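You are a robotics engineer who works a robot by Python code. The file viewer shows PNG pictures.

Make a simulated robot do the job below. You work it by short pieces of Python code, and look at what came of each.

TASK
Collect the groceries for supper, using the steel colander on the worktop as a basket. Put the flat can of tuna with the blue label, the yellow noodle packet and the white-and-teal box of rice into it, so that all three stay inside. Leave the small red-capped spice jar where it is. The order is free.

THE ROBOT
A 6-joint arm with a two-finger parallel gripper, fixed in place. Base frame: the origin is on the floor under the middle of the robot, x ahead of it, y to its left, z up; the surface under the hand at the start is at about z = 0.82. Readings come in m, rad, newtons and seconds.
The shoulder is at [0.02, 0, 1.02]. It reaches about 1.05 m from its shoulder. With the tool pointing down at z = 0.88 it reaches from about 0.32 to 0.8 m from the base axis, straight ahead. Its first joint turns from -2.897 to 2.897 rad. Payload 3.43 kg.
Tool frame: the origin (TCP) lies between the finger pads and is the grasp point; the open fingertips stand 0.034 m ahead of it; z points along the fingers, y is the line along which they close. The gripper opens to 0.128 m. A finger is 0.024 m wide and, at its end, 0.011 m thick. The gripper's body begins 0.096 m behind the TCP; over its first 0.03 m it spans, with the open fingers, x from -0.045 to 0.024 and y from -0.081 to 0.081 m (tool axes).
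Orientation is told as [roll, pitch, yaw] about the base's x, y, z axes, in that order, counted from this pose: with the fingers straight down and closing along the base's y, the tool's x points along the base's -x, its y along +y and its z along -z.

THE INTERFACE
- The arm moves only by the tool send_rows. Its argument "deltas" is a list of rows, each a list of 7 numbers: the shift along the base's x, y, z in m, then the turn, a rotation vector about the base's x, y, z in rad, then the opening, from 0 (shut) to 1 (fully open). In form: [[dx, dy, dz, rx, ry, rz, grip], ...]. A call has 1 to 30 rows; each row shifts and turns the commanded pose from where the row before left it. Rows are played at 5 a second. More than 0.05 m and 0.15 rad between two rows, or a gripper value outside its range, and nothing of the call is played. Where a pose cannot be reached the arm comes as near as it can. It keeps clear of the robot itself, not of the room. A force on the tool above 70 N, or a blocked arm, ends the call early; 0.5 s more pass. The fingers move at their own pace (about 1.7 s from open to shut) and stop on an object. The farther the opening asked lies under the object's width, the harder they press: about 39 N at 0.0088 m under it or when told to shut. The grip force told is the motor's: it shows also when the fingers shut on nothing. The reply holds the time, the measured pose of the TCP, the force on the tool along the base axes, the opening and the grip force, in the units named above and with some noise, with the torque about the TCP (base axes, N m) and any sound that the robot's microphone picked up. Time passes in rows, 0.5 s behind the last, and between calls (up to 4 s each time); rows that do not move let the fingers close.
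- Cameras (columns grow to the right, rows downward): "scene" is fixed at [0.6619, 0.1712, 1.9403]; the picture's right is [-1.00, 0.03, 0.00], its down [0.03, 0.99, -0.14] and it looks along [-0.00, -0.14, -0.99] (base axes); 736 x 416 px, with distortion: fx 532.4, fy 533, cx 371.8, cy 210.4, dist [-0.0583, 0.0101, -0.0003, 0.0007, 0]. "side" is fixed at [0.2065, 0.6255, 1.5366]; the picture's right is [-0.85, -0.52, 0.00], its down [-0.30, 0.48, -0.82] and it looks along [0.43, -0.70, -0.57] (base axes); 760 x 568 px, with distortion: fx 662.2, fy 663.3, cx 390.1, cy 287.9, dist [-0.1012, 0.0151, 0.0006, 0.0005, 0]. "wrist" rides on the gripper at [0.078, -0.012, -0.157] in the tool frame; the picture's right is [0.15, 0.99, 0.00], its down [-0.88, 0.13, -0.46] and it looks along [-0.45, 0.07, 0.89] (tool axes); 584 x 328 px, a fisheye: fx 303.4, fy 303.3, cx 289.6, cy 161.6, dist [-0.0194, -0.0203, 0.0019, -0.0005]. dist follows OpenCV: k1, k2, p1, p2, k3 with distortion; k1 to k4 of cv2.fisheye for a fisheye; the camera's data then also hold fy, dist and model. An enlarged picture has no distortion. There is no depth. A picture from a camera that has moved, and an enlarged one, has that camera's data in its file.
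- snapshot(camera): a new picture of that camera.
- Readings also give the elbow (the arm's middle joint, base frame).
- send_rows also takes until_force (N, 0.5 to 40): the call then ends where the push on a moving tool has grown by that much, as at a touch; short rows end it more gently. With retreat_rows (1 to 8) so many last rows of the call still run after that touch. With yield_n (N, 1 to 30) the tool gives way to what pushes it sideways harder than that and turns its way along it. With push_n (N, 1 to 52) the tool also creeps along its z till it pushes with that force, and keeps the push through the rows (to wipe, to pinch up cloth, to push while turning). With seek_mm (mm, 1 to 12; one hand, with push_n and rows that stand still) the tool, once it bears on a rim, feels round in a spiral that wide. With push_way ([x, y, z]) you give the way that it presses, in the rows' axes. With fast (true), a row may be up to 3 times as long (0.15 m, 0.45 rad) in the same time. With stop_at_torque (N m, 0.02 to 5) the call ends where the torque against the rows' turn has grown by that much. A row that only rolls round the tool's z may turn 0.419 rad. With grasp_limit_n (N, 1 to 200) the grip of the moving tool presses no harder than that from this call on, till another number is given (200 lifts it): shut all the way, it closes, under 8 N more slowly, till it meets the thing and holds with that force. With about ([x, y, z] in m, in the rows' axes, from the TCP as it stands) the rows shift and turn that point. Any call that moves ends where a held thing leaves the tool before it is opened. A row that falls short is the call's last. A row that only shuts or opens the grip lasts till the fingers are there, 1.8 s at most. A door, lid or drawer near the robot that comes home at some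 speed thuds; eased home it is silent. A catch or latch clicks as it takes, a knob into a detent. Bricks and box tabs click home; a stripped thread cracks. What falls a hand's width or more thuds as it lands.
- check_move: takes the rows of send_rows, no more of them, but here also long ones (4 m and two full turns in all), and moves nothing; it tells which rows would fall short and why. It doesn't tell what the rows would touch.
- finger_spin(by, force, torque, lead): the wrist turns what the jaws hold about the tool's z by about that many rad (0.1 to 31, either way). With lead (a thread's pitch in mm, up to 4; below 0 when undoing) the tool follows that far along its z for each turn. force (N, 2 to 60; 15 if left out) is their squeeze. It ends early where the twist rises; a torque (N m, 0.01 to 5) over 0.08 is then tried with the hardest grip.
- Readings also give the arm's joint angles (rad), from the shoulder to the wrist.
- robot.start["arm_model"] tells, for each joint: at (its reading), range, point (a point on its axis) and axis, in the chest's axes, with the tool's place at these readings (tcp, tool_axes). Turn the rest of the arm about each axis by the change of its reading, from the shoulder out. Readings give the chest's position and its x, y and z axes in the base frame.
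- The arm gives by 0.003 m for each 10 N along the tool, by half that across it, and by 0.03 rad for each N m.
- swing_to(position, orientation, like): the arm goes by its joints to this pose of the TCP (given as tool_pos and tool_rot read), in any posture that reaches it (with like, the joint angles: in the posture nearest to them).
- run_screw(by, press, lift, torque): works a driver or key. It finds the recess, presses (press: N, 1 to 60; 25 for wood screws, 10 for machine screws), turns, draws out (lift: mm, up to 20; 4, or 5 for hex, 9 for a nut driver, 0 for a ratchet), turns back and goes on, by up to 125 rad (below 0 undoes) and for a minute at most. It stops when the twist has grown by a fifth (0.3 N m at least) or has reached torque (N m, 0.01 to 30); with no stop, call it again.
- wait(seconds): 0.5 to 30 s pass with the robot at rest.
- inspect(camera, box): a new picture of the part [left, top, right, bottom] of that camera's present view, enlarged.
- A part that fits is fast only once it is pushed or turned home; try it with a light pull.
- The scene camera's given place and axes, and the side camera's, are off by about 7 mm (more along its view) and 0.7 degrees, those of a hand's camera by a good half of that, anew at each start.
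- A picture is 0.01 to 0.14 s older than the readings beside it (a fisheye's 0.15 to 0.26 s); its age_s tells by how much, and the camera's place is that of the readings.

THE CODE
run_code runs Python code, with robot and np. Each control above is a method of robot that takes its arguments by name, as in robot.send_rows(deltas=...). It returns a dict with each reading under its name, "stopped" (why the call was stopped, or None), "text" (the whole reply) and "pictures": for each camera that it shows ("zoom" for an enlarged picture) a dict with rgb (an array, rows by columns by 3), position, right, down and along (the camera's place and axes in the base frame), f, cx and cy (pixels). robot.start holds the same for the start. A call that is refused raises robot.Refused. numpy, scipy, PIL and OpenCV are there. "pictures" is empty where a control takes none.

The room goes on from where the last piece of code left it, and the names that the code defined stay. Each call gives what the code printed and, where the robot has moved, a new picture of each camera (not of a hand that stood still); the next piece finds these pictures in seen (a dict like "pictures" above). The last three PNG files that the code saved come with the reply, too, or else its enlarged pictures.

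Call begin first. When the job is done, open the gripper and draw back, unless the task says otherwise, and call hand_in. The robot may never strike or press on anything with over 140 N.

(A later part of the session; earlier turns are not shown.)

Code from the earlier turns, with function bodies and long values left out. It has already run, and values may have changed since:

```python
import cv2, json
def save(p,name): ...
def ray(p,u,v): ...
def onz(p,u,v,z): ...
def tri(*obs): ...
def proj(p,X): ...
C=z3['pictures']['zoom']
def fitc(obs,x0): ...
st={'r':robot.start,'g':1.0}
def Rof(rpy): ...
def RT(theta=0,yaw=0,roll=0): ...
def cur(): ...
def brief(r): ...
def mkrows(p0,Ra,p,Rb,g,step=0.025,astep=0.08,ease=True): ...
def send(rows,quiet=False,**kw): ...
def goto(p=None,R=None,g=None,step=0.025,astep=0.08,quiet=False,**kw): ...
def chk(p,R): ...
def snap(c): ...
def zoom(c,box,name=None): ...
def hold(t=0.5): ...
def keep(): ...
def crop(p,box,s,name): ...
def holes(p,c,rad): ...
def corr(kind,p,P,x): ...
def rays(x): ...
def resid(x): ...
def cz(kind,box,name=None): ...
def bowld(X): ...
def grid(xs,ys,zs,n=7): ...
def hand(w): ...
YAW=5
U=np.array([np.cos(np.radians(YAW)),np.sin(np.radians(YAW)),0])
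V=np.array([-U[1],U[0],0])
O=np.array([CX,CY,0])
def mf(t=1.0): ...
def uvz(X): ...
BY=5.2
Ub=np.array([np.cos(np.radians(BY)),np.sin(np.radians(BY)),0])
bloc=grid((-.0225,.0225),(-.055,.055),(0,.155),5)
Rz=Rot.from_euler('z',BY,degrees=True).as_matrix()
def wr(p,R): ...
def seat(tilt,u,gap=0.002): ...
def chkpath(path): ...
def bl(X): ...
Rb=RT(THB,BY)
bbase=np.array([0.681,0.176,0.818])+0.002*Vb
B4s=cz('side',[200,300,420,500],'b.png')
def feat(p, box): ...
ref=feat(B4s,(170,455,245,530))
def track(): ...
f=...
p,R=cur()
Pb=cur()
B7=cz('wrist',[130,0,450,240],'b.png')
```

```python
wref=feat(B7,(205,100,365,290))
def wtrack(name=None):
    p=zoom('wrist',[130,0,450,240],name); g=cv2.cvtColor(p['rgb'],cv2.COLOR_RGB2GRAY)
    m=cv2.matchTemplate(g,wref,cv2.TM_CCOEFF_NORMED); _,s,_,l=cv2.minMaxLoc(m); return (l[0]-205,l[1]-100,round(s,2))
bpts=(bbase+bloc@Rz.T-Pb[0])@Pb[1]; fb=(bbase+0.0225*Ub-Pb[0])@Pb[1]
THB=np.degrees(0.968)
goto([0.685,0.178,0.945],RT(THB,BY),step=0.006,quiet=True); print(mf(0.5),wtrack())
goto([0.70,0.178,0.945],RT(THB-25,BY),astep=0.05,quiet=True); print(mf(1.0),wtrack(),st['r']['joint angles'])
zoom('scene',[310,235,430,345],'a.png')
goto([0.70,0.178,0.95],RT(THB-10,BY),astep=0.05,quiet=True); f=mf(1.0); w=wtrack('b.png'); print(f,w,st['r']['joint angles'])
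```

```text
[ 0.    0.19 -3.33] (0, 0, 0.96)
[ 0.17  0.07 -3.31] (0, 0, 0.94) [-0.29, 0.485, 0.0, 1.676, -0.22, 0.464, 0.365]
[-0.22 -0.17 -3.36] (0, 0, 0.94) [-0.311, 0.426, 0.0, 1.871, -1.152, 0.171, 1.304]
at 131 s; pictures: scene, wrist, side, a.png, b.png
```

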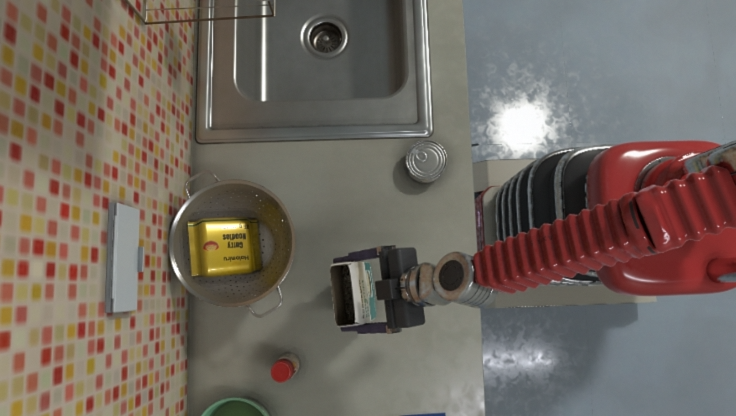

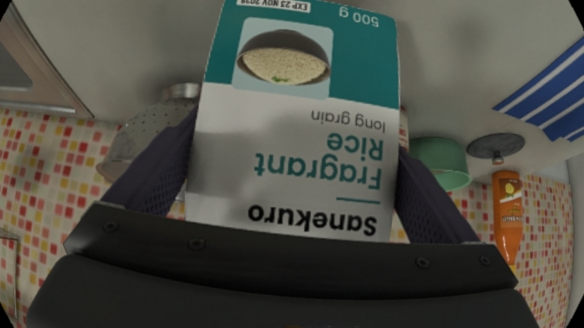

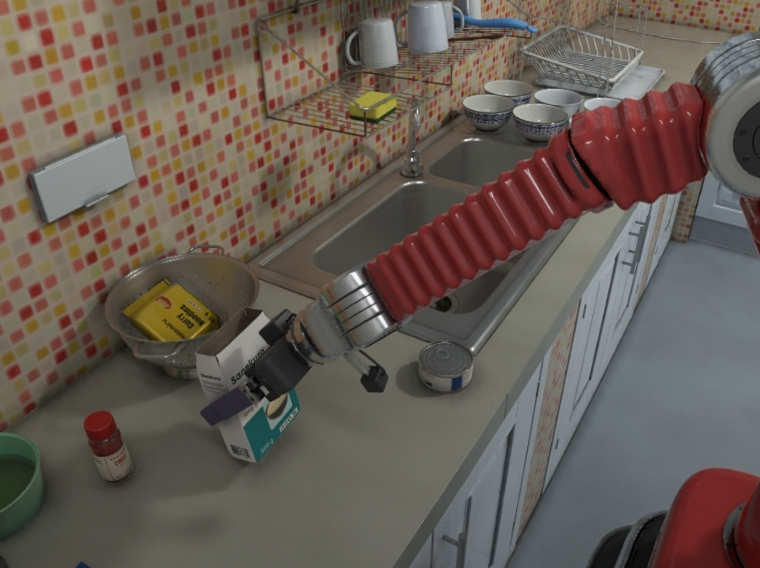

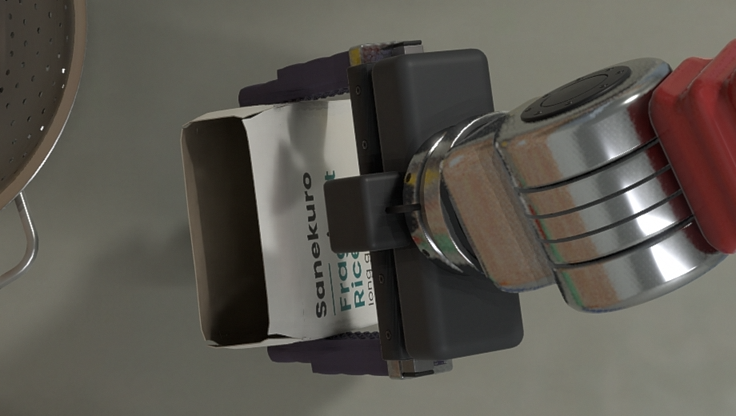

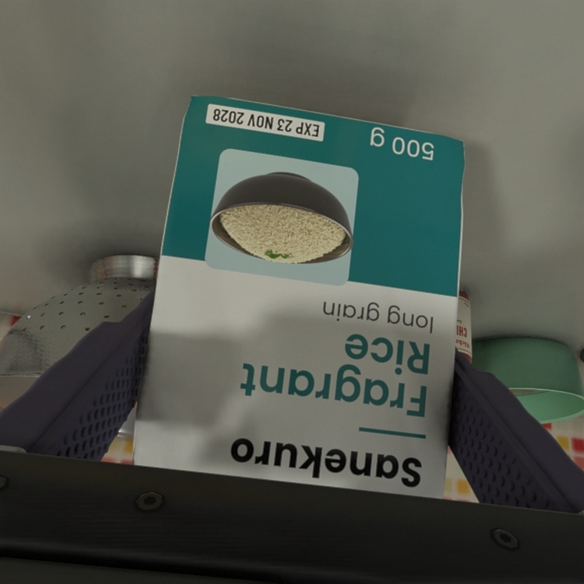

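```python
goto([0.71,0.16,1.0],RT(THB-12,BY),step=0.012,quiet=True); f=mf(0.5); w=wtrack(); print(f,w)
assert abs(w[0])+abs(w[1])<4 and f[2]<-2.5
goto([0.74,0.11,1.07],RT(THB-12,YAW),step=0.015,quiet=True); f=mf(0.5); w=wtrack(); print(f,w)
assert abs(w[0])+abs(w[1])<4 and f[2]<-2.5
goto(O-0.025*U+[0,0,1.07],RT(THB-12,YAW),step=0.015,quiet=True); f=mf(0.5); w=wtrack(); print(f,w)
goto(O-0.022*U+[0,0,1.02],RT(THB-16,YAW),step=0.01); f=mf(0.5); w=wtrack(); print(f,w,st['r']['joint angles'])
B9=cz('wrist',[100,0,480,200],'a.png')
B9s=cz('side',[70,170,330,400],'b.png')
for tilt,u in [(27,-.034),(26,-.033),(25,-.03),(25,-.025),(22,-.02),(10,.004),(0,.0225)]:
    p,R,z=seat(tilt,u); print(tilt,u,round(z,4),uvz(p),round(wr(p,R),3))
```

```text
[-0.08 -0.11 -3.37] (0, 0, 0.93)
[ 0.15  0.07 -3.66] (0, 0, 0.94)
[ 0.24  0.13 -3.02] (0, 0, 0.93)
{'t': 141.9, 'tool_pos': [0.9038, 0.0754, 1.0201], 'tool_rot': [0.004, -0.688, 0.08], 'ft_force': [-0.5, 0.3, -3.4], 'wrist_torque': [0.0, -0.03, 0.01], 'gripper_width': 0.1127, 'finger_force': 22.5, 'stopped': None}
   ["joints allow a turn about the tool's z of: [2.967, -2.967]"]
[-0.17 -0.04 -3.09] (0, 0, 0.95) [-0.086, 0.848, 0.0, 0.915, 0.0, 0.689, 0.003]
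27 -0.034 0.8615 [-1.640e-02  5.000e-04  9.608e-01] 0.791
26 -0.033 0.8615 [-1.720e-02  5.000e-04  9.611e-01] 0.786
25 -0.03 0.8595 [-1.590e-02  5.000e-04  9.594e-01] 0.782
25 -0.025 0.854 [-1.090e-02  5.000e-04  9.539e-01] 0.786
22 -0.02 0.8515 [-1.11e-02  5.00e-04  9.52e-01] 0.773
10 0.004 0.845 [-8.200e-03  5.000e-04  9.451e-01] 0.73
0 0.0225 0.8455 [-6.90e-03  5.00e-04  9.42e-01] 0.699
at 143 s; pictures: scene, wrist, side, a.png, b.png
```

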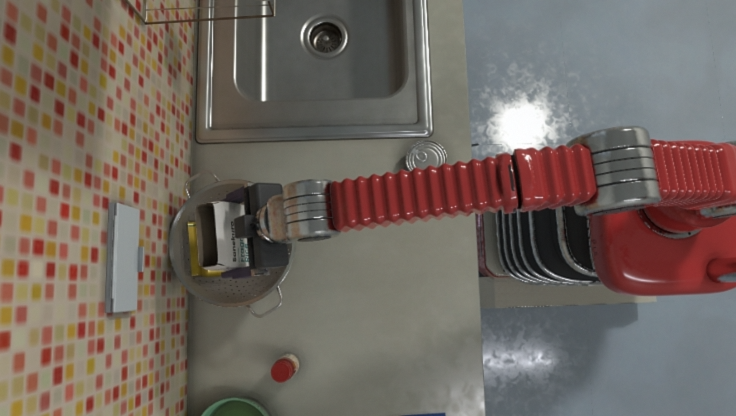

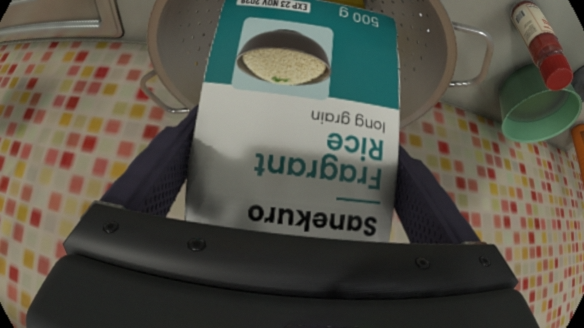

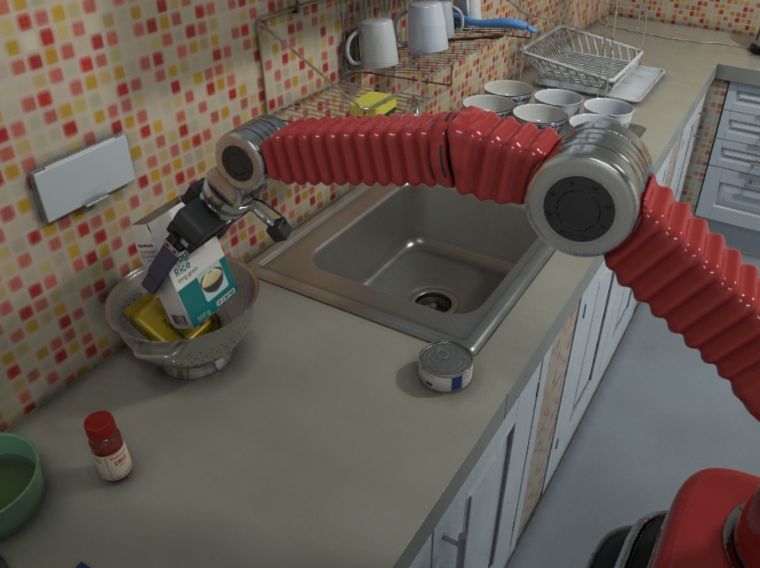

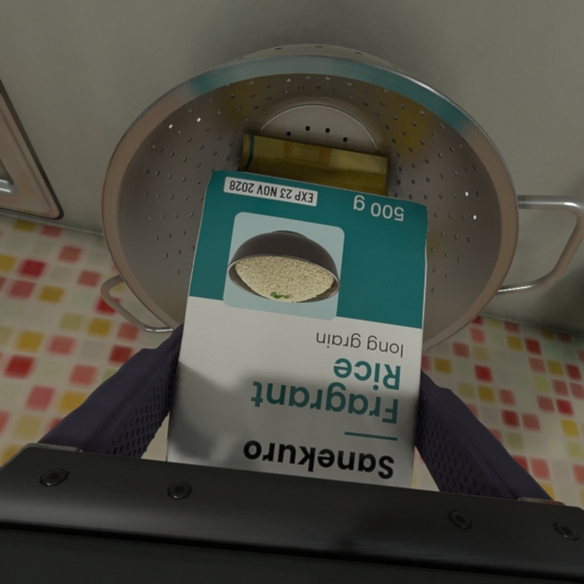

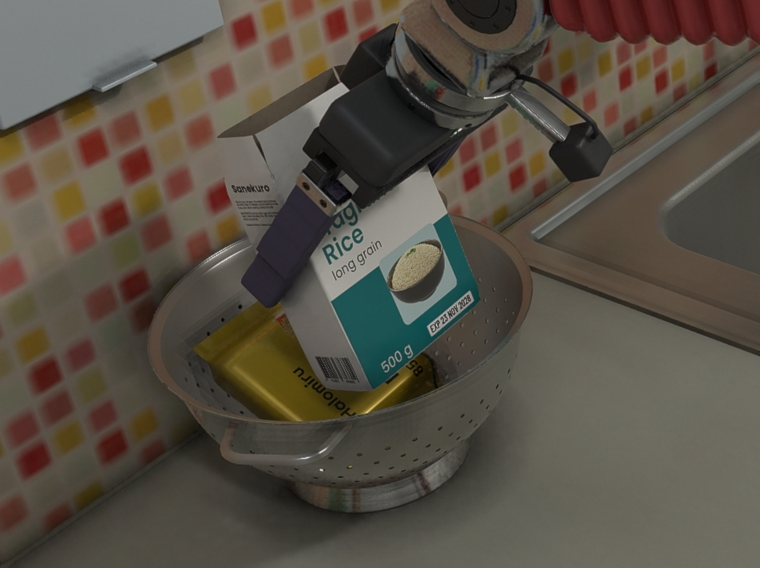

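```python
p,R=cur()
for obs in [((B9,213,170),(B9s,480,301)),((B9,427,206),(B9s,372,390))]:
    X,e=tri(*obs); print(uvz(X),e)
cor=(bbase+np.array([[-.0225,-.055,0],[-.0225,.055,0],[.0225,.055,0]])@Rz.T-Pb[0])@Pb[1]
print([uvz(p+R@q) for q in cor], proj(B9s,p+cor@R.T).round(), proj(B9,p+cor@R.T).round())
p1,R1,_=seat(25,-.032)
goto(p1+[0,0,0.025],RT(THB-23,YAW),step=0.006,astep=0.02,until_force=3)
print(mf(1.0))
B10=cz('wrist',[100,0,480,200],'a.png')
```

```text
[-0.0613 -0.0567  0.9301] [0.0011, 0.0011]
[-0.0634  0.0517  0.9329] [0.0007, 0.0007]
[array([-0.0647, -0.0551,  0.9314]), array([-0.0639,  0.0549,  0.9313]), array([-0.0207,  0.0546,  0.9189])] [[481. 301.]
 [369. 394.]
 [318. 391.]] [[214. 163.]
 [434. 203.]
 [398. 250.]]
{'t': 145.0, 'tool_pos': [0.9099, 0.0769, 0.9861], 'tool_rot': [-0.001, -0.567, 0.088], 'ft_force': [0.7, 0.1, -4.1], 'wrist_torque': [0.01, -0.05, 0.0], 'gripper_width': 0.1127, 'finger_force': 22.6, 'stopped': None}
   ["joints allow a turn about the tool's z of: [2.967, -2.967]"]
[-0.15  0.05 -3.27]
at 147 s; pictures: scene, wrist, side, a.png
```

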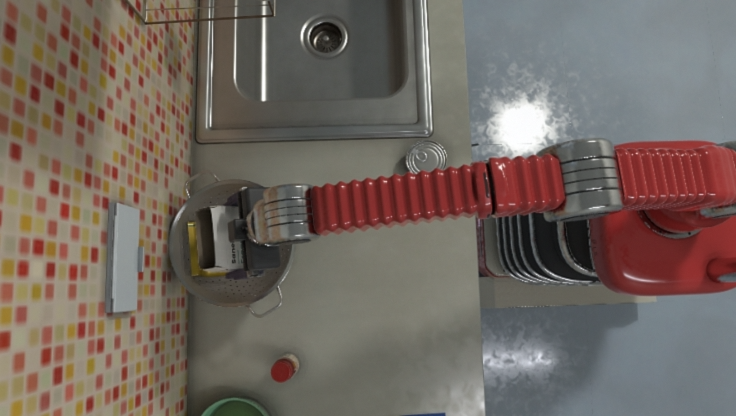

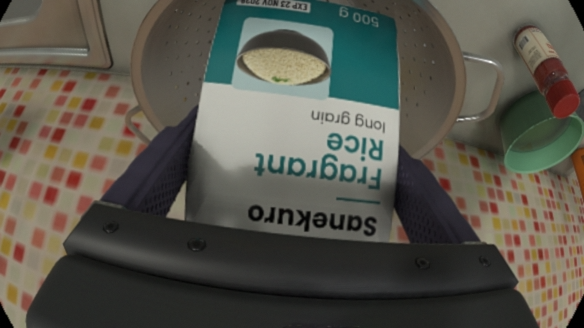

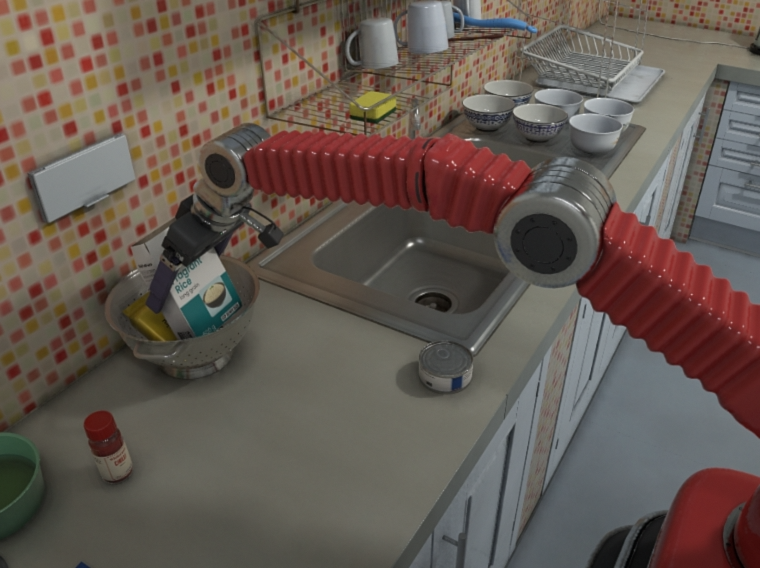

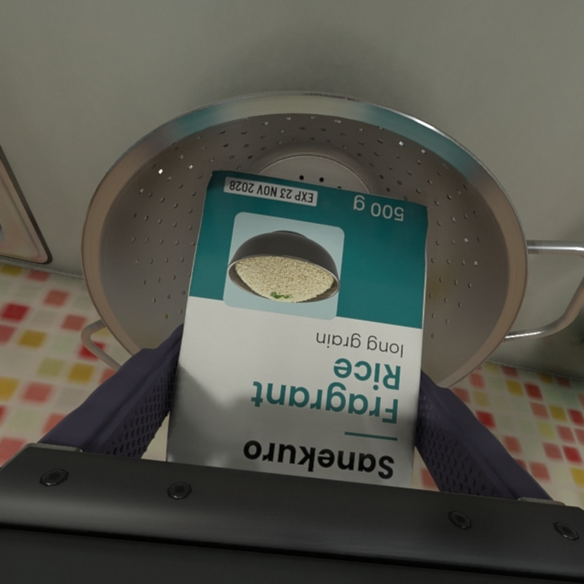

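```python
FB=np.array([0,0.05,-3.3])
def state():
    p,R=cur(); return 'tcp',uvz(p).tolist(),'edge',uvz(p+R@fb).tolist(),'tilt',round(THB+np.degrees(st['r']['tool_rot'][1]),1)
p1,R1,_=seat(26,-.033); p1=p1+0.001*V
for dz in (0.014,0.009,0.005,0.002,0,-0.002,-0.004):
    goto(p1+[0,0,dz],R1,step=0.004,astep=0.02,quiet=True); f=mf(0.6)-FB; print(dz,f.round(2),state())
    if np.linalg.norm(f)>1.0: break
B11=cz('wrist',[100,0,480,200],'a.png')
B11s=cz('side',[70,170,330,400],'b.png')
```

```text
0.014 [-0.18 -0.15  0.25] ('tcp', [-0.016, 0.001, 0.9753], 'edge', [-0.0318, 0.0004, 0.8757], 'tilt', np.float64(26.0))
0.009 [ 0.1   0.07 -0.55] ('tcp', [-0.0182, 0.0013, 0.971], 'edge', [-0.0341, 0.0009, 0.8714], 'tilt', np.float64(26.1))
0.005 [ 1.16 -0.25  0.33] ('tcp', [-0.0164, 0.0001, 0.9662], 'edge', [-0.0319, -0.0, 0.8665], 'tilt', np.float64(25.8))
at 152 s; pictures: scene, wrist, side, a.png, b.png
```

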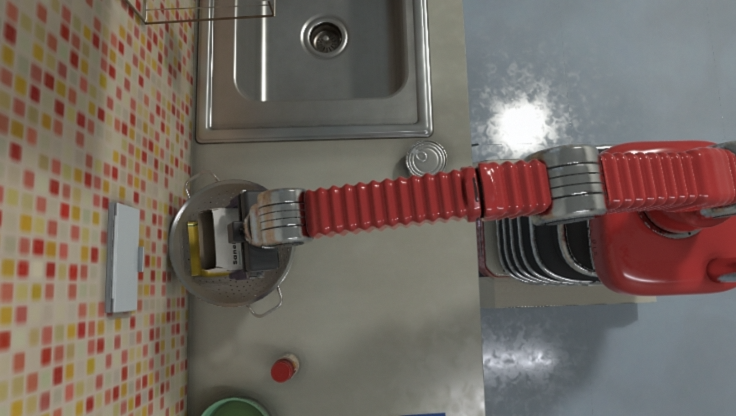

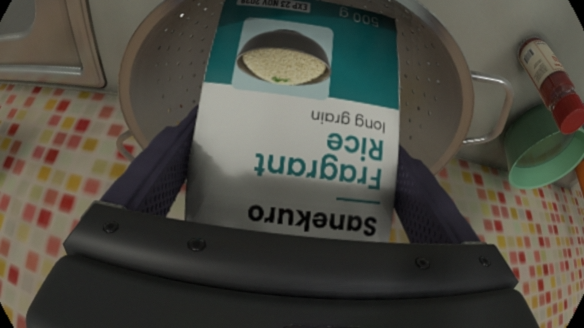

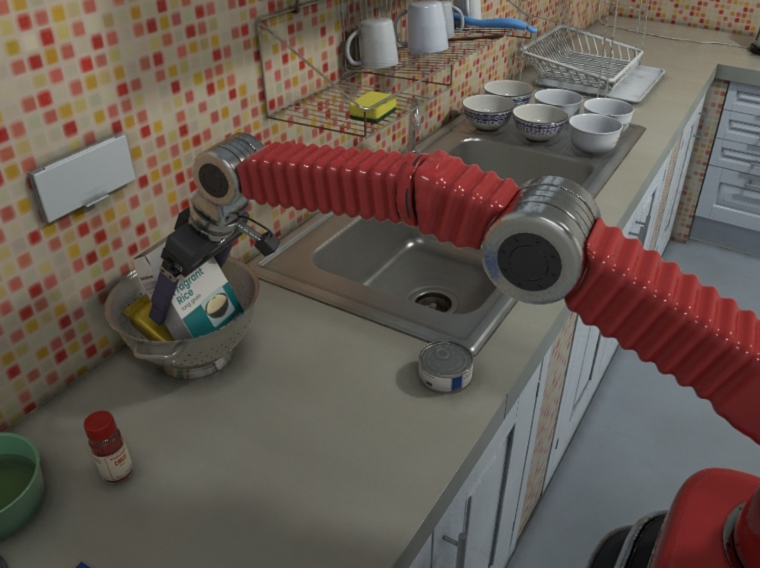

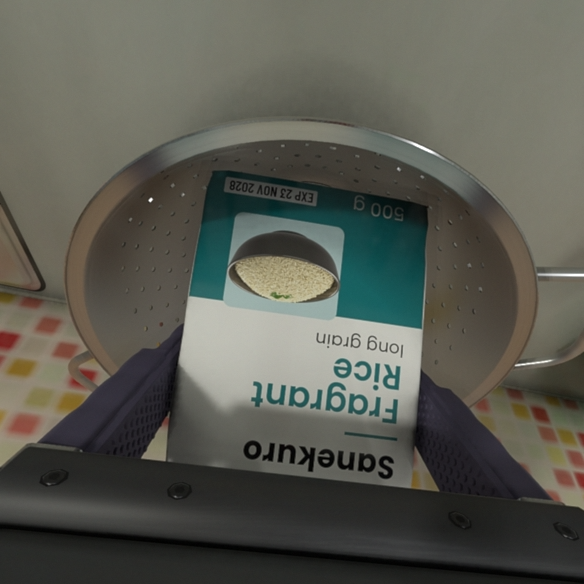

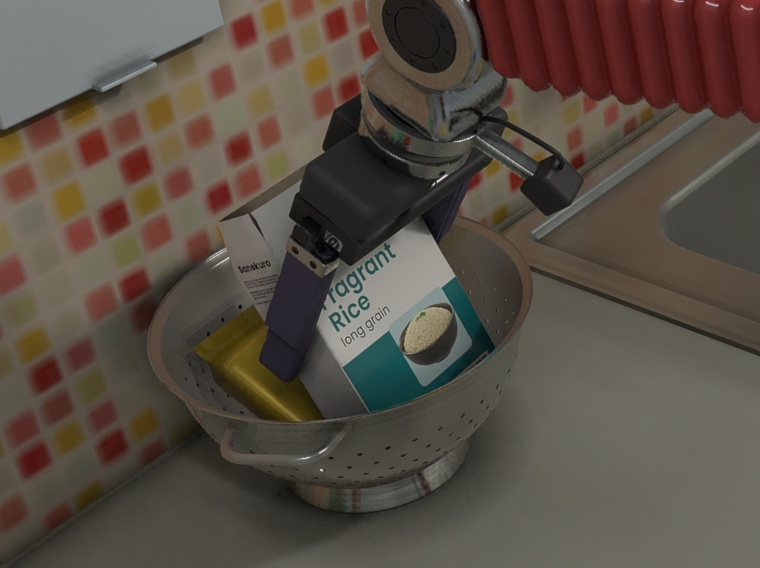

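```python
nref=feat(B11s,(185,300,265,400))
def ntrack(name=None):
    p=zoom('side',[70,170,330,400],name); return p
def arc(steps,gap=0.005,lim=3.0):
    for tilt,u in steps:
        p,R,z=seat(tilt,u,gap); goto(p+0.001*V,R,step=0.003,astep=0.02,quiet=True); f=mf(0.6)-FB; print((tilt,u),f.round(2),state())
        if np.linalg.norm(f)>lim: print('limit'); break
arc([(26,-.029),(26,-.025),(25,-.021),(23.5,-.017),(22,-.013)])
B12=cz('wrist',[100,0,480,200],'a.png')
B12s=cz('side',[70,170,330,400],'b.png')
B12c=cz('scene',[150,160,310,330],'c.png')
```

```text
(26, -0.029) [ 0.52 -0.12  0.76] ('tcp', [-0.0136, 0.0033, 0.9607], 'edge', [-0.0299, 0.0021, 0.8612], 'tilt', np.float64(26.3))
(26, -0.025) [ 0.05 -0.14  0.01] ('tcp', [-0.009, 0.0015, 0.9584], 'edge', [-0.0246, 0.0007, 0.8587], 'tilt', np.float64(25.8))
(25, -0.021) [ 0.06  0.17 -0.01] ('tcp', [-0.0058, 0.0021, 0.9544], 'edge', [-0.0203, 0.0017, 0.8546], 'tilt', np.float64(25.2))
(23.5, -0.017) [-1.38 -0.36  2.2 ] ('tcp', [-0.0082, 0.0005, 0.9532], 'edge', [-0.0204, 0.0005, 0.853], 'tilt', np.float64(23.9))
(22, -0.013) [-2.19 -2.18  7.37] ('tcp', [-0.0039, 0.002, 0.953], 'edge', [-0.0131, 0.0016, 0.8525], 'tilt', np.float64(22.2))
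limit
at 159 s; pictures: scene, wrist, side, a.png, b.png, c.png
```

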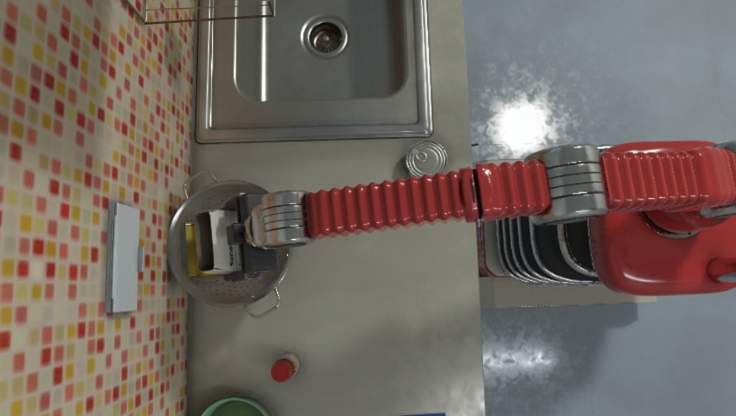

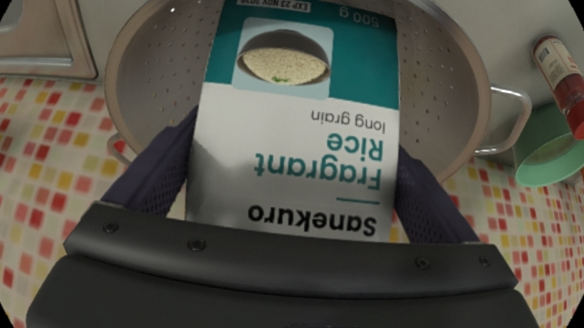

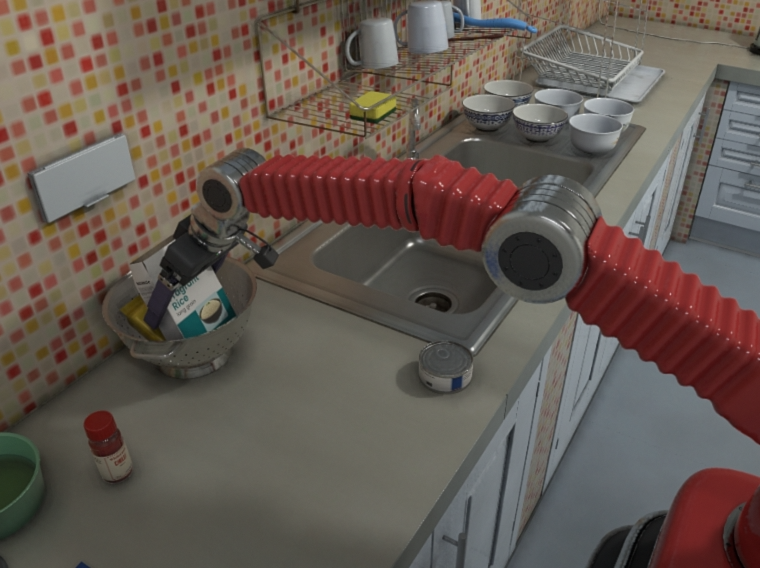

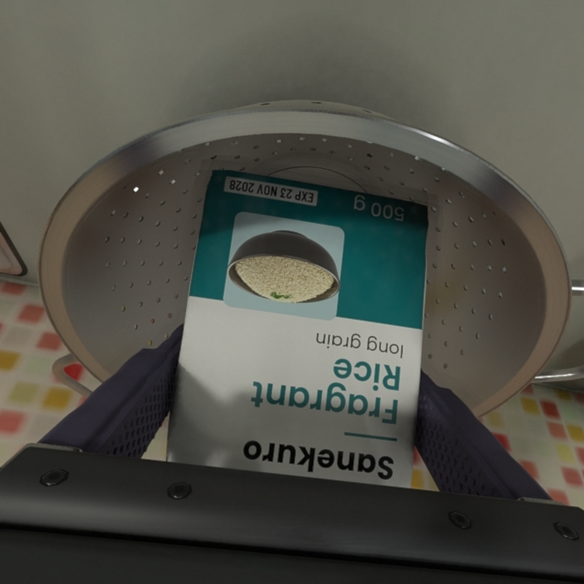

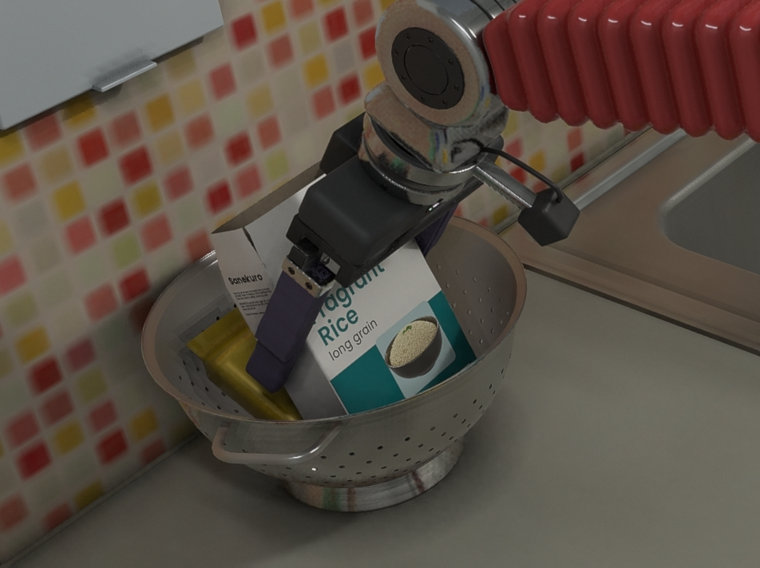

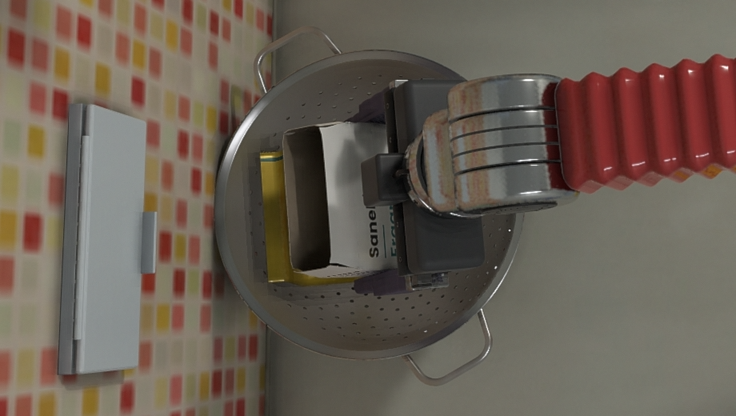

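```python
send([[-0.001,0,0.004,0,0,0,0],[-0.001,0,0.004,0,0,0,0]],quiet=True); print((mf(0.6)-FB).round(2),state())
B13=cz('wrist',[100,0,480,200],'a.png')
B13s=cz('side',[110,280,220,365],'b.png')
B13c=cz('scene',[150,160,310,330],'c.png')
# colander shift from handle patches in the scene view
def shift(p0,p1,box):
    t=feat(p0,box); g=cv2.cvtColor(p1['rgb'],cv2.COLOR_RGB2GRAY); m=cv2.matchTemplate(g,t,cv2.TM_CCOEFF_NORMED); _,s,_,l=cv2.minMaxLoc(m)
    cx,cy=(box[0]+box[2])/2,(box[1]+box[3])/2
    return (onz(p1,cx+l[0]-box[0],cy+l[1]-box[1],0.942)-onz(p1,cx,cy,0.942)).round(4),round(s,2)
print(shift(C,B13c,(400,300,505,390)),shift(C,B13c,(280,18,400,60)))
```

```text
[-0.82 -0.07  0.21] ('tcp', [-0.0066, 0.0007, 0.9573], 'edge', [-0.0149, 0.0002, 0.8568], 'tilt', np.float64(21.7))
(array([0.0045, 0.0021, 0.    ]), 0.88) (array([0.0031, 0.0015, 0.    ]), 0.93)
at 161 s; pictures: scene, wrist, side, a.png, b.png, c.png
```

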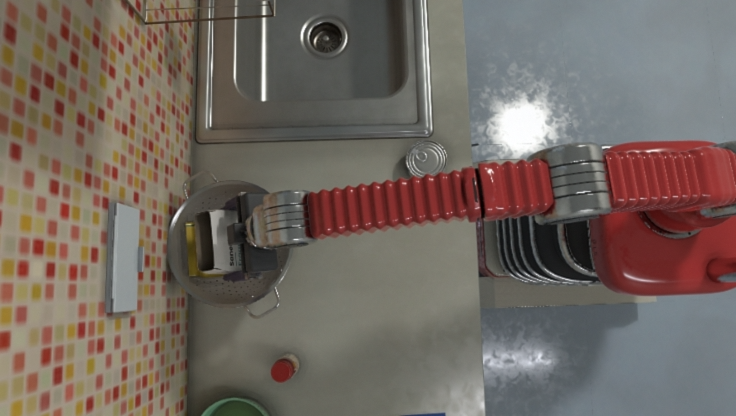

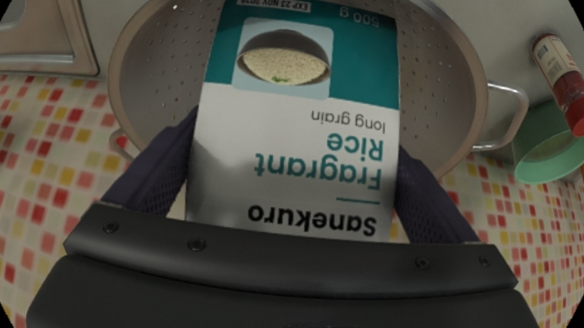

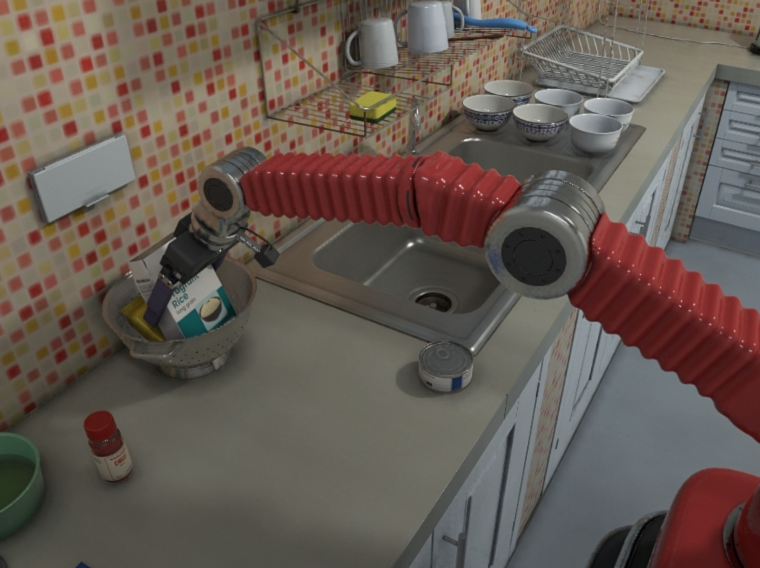

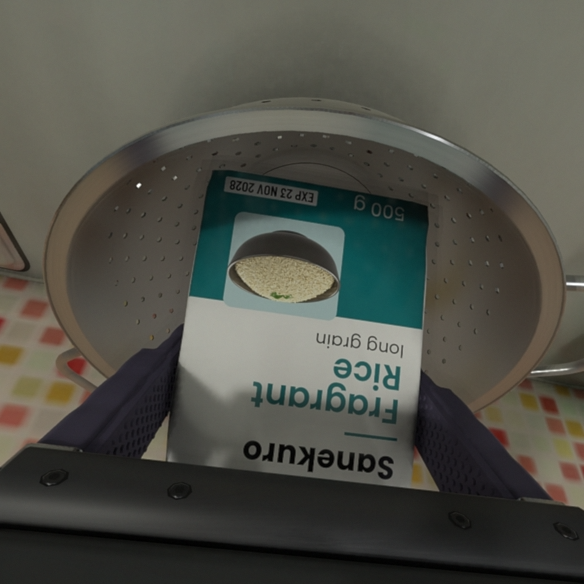

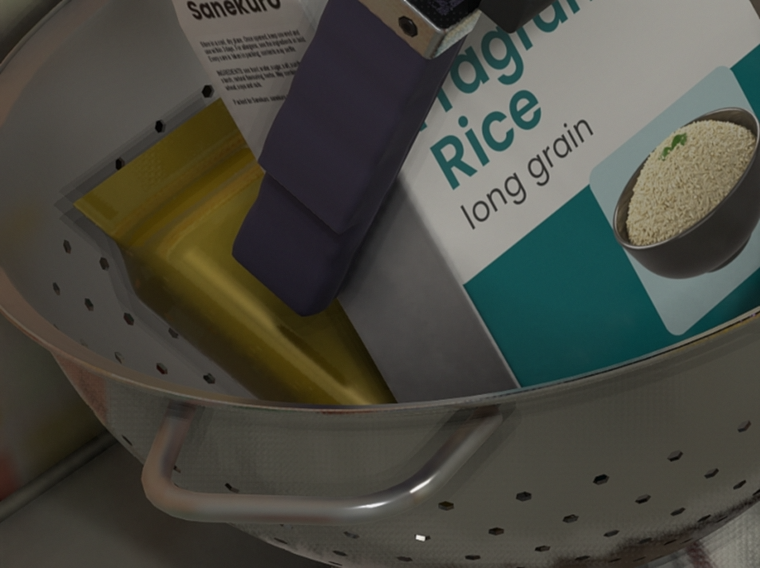

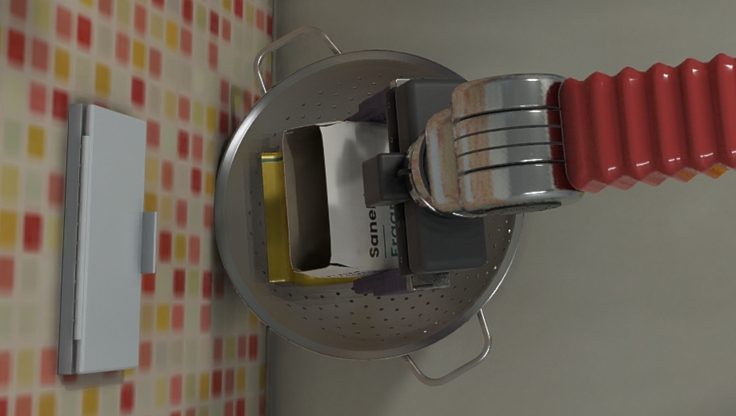

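```python
CX,CY=0.9305,0.0796; O=np.array([CX,CY,0])
print(state())
def pose(tilt,u,z):
    R=RT(THB-tilt,YAW); return O+u*U+[0,0,z]-R@fb,R
def push(steps,lim=4.0):
    for tilt,u,z in steps:
        p,R=pose(tilt,u,z); gap=bowld(p+bpts@R.T).min()
        goto(p,R,step=0.003,astep=0.02,quiet=True); f=mf(0.6)-FB; print((tilt,u,z),'gap',round(gap,4),f.round(2),state())
        if np.linalg.norm(f)>lim: print('limit'); break
push([(19,-.016,.860),(17,-.012,.861),(15,-.008,.861),(13,-.004,.861)])
B14s=cz('side',[90,240,250,380],'b.png')
B14c=cz('scene',[150,160,310,330],'c.png')
print(shift(C,B14c,(400,300,505,390)),shift(C,B14c,(280,18,400,60)))
```

```text
('tcp', [-0.0105, -0.0008, 0.9573], 'edge', [-0.0189, -0.0013, 0.8568], 'tilt', np.float64(21.7))
(19, -0.016, 0.86) gap 0.0073 [-2.13 -0.05  0.95] ('tcp', [-0.0104, 0.0019, 0.9612], 'edge', [-0.0147, 0.0009, 0.8604], 'tilt', np.float64(19.4))
(17, -0.012, 0.861) gap 0.0091 [-3.26 -0.38  1.88] ('tcp', [-0.0134, 0.0013, 0.9618], 'edge', [-0.0136, 0.0008, 0.8609], 'tilt', np.float64(17.1))
(15, -0.008, 0.861) gap 0.0103 [-5.54  0.64  2.07] ('tcp', [-0.0132, 0.0011, 0.9627], 'edge', [-0.0101, 0.0006, 0.8619], 'tilt', np.float64(15.2))
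limit
(array([0.0045, 0.0021, 0.    ]), 0.88) (array([0.0031, 0.0015, 0.    ]), 0.93)
at 166 s; pictures: scene, wrist, side, b.png, c.png
```

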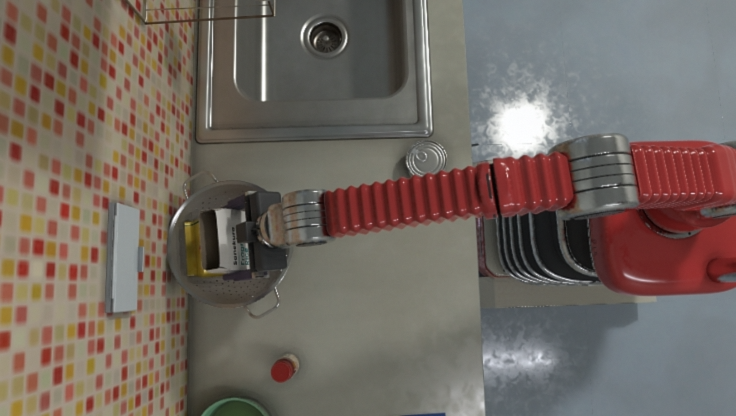

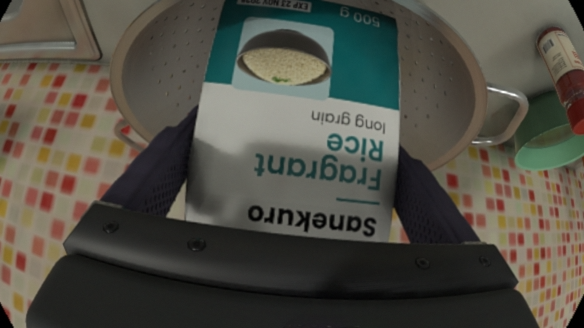

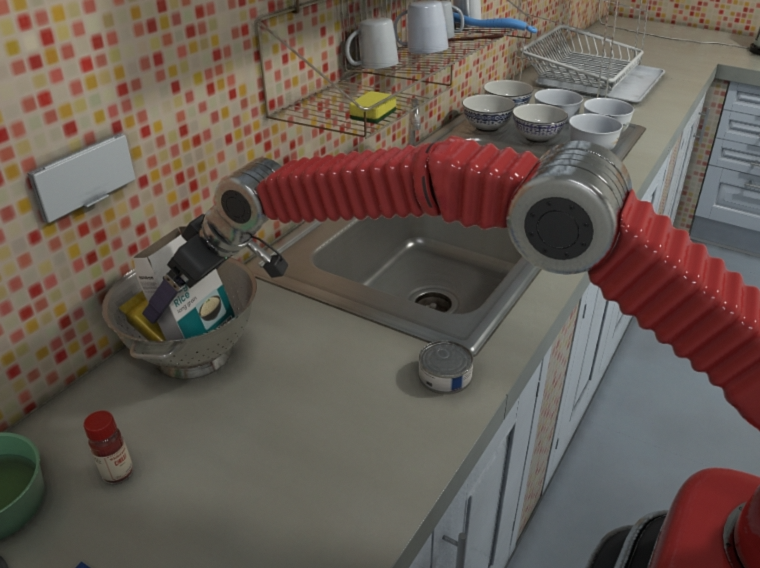

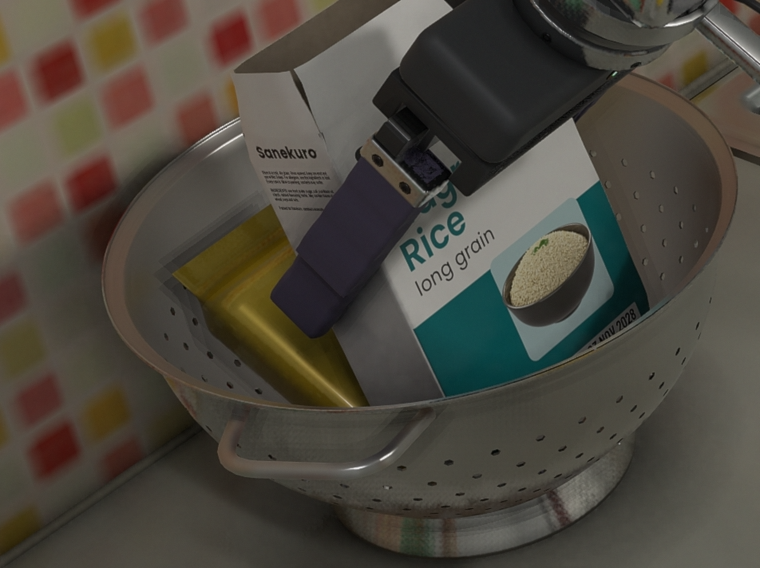

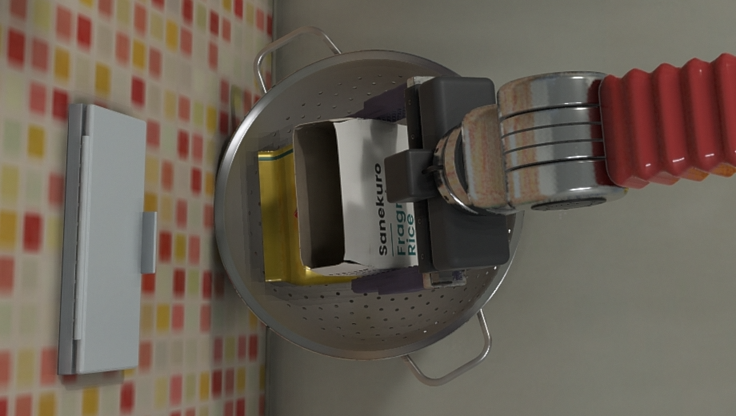

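```python
print(wtrack())
def fin():
    s=cz('side',[90,240,250,380]); return s
push([(14,-.009,.865),(12,-.006,.868),(10,-.003,.870)],lim=6.5)
print(wtrack())
B15=cz('wrist',[100,0,480,200],'a.png')
B15s=cz('side',[90,240,250,380],'b.png')
B15c=cz('scene',[150,160,310,330],'c.png')
print(shift(C,B15c,(400,300,505,390)),shift(C,B15c,(280,18,400,60)))
```

```text
(1, 0, 0.86)
(14, -0.009, 0.865) gap 0.0115 [-1.63 -0.28  1.01] ('tcp', [-0.0121, -0.0011, 0.9663], 'edge', [-0.0059, -0.0018, 0.8656], 'tilt', np.float64(13.4))
(12, -0.006, 0.868) gap 0.0138 [ 0.   -0.04 -0.24] ('tcp', [-0.0147, 0.0013, 0.9654], 'edge', [-0.0052, 0.0009, 0.865], 'tilt', np.float64(11.5))
(10, -0.003, 0.87) gap 0.0155 [ 0.01  0.06 -0.1 ] ('tcp', [-0.0154, 0.0003, 0.9727], 'edge', [-0.0035, -0.0002, 0.8725], 'tilt', np.float64(10.2))
(1, 0, 0.88)
(array([0.0045, 0.0021, 0.    ]), 0.87) (array([0.0023, 0.0015, 0.    ]), 0.92)
at 171 s; pictures: scene, wrist, side, a.png, b.png, c.png
```

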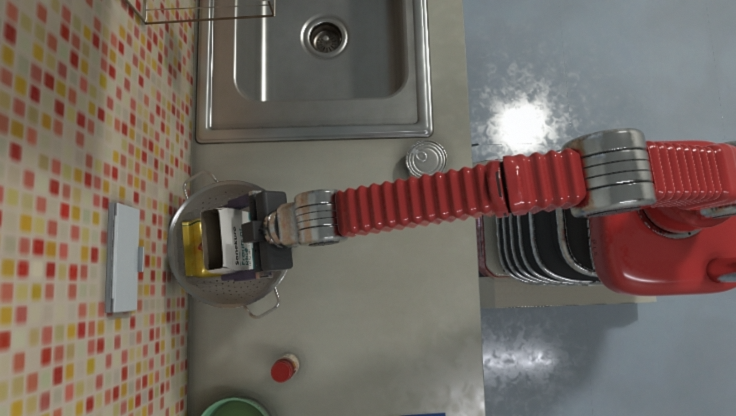

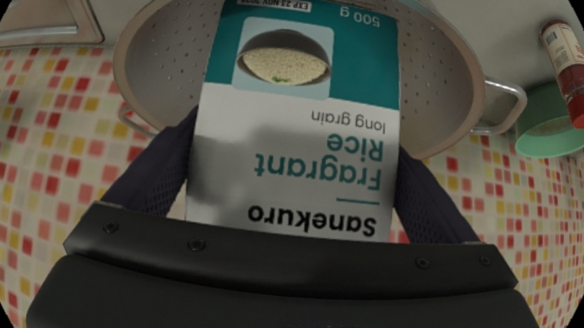

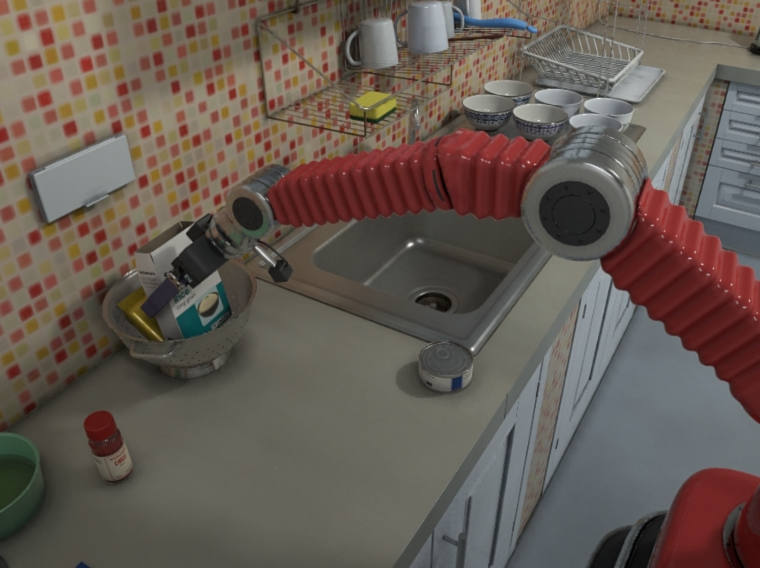

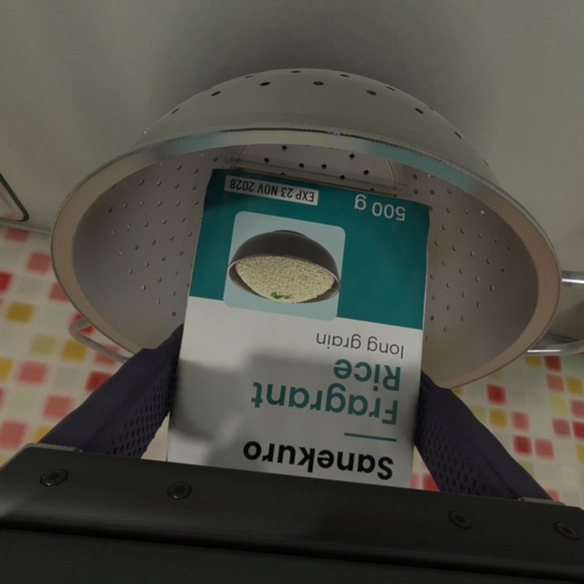

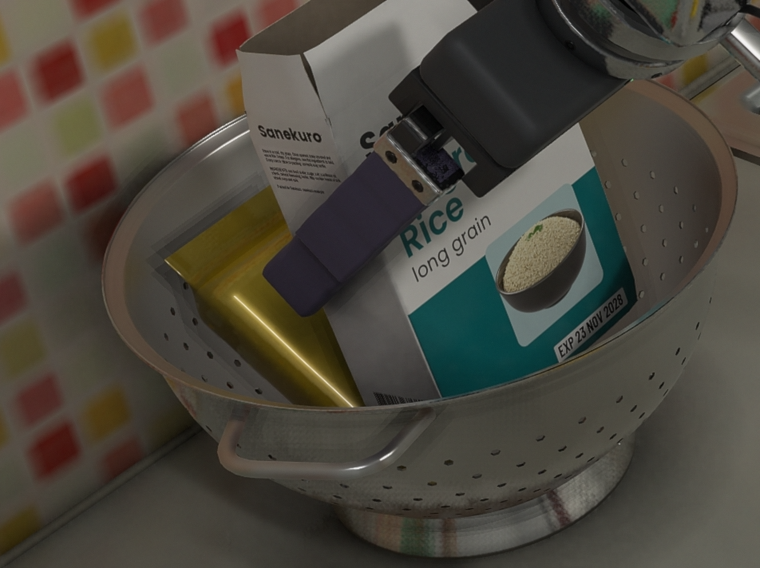

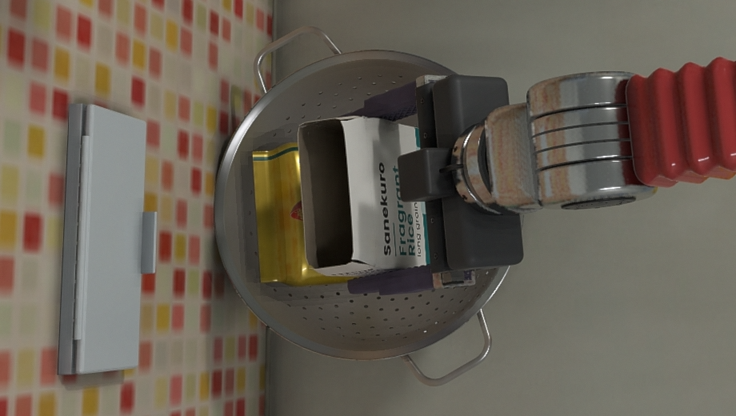

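```python
X,e=tri((B15s,165,261),(B15c,260,282)); print(uvz(X),e)
X,e=tri((B14s,174,274),(B14c,265,281)); print(uvz(X),e)
push([(10,-.005,.863),(10,-.005,.859),(9,-.002,.858),(8,.001,.859),(7,.004,.861),(6,.007,.863)],lim=5)
B16=cz('wrist',[100,0,480,200],'a.png')
B16s=cz('side',[90,240,250,380],'b.png')
B16c=cz('scene',[150,160,310,330],'c.png')
```

```text
[0.0943 0.05   0.9236] [0.0001, 0.0001]
[0.0925 0.0492 0.9173] [0.0, 0.0]
(10, -0.005, 0.863) gap 0.0104 [-1.21 -0.54  0.01] ('tcp', [-0.0174, 0.0009, 0.9615], 'edge', [-0.006, 0.0002, 0.8613], 'tilt', np.float64(10.5))
(10, -0.005, 0.859) gap 0.0076 [-3.38  0.24  1.74] ('tcp', [-0.0177, 0.0002, 0.9591], 'edge', [-0.0053, 0.0007, 0.859], 'tilt', np.float64(9.9))
(9, -0.002, 0.858) gap 0.0077 [-1.72 -0.06  0.61] ('tcp', [-0.0139, 0.0003, 0.9588], 'edge', [0.0006, -0.0007, 0.859], 'tilt', np.float64(8.7))
(8, 0.001, 0.859) gap 0.0091 [-0.88 -0.3  -0.34] ('tcp', [-0.0159, 0.0012, 0.9596], 'edge', [0.0001, 0.0008, 0.86], 'tilt', np.float64(7.8))
(7, 0.004, 0.861) gap 0.0112 [-2.25 -0.19  0.57] ('tcp', [-0.0128, -0.0006, 0.9585], 'edge', [0.0043, -0.001, 0.8591], 'tilt', np.float64(7.2))
(6, 0.007, 0.863) gap 0.0133 [-0.83 -0.42  0.01] ('tcp', [-0.0132, 0.0003, 0.9647], 'edge', [0.0062, -0.0006, 0.8657], 'tilt', np.float64(5.8))
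at 181 s; pictures: scene, wrist, side, a.png, b.png, c.png
```

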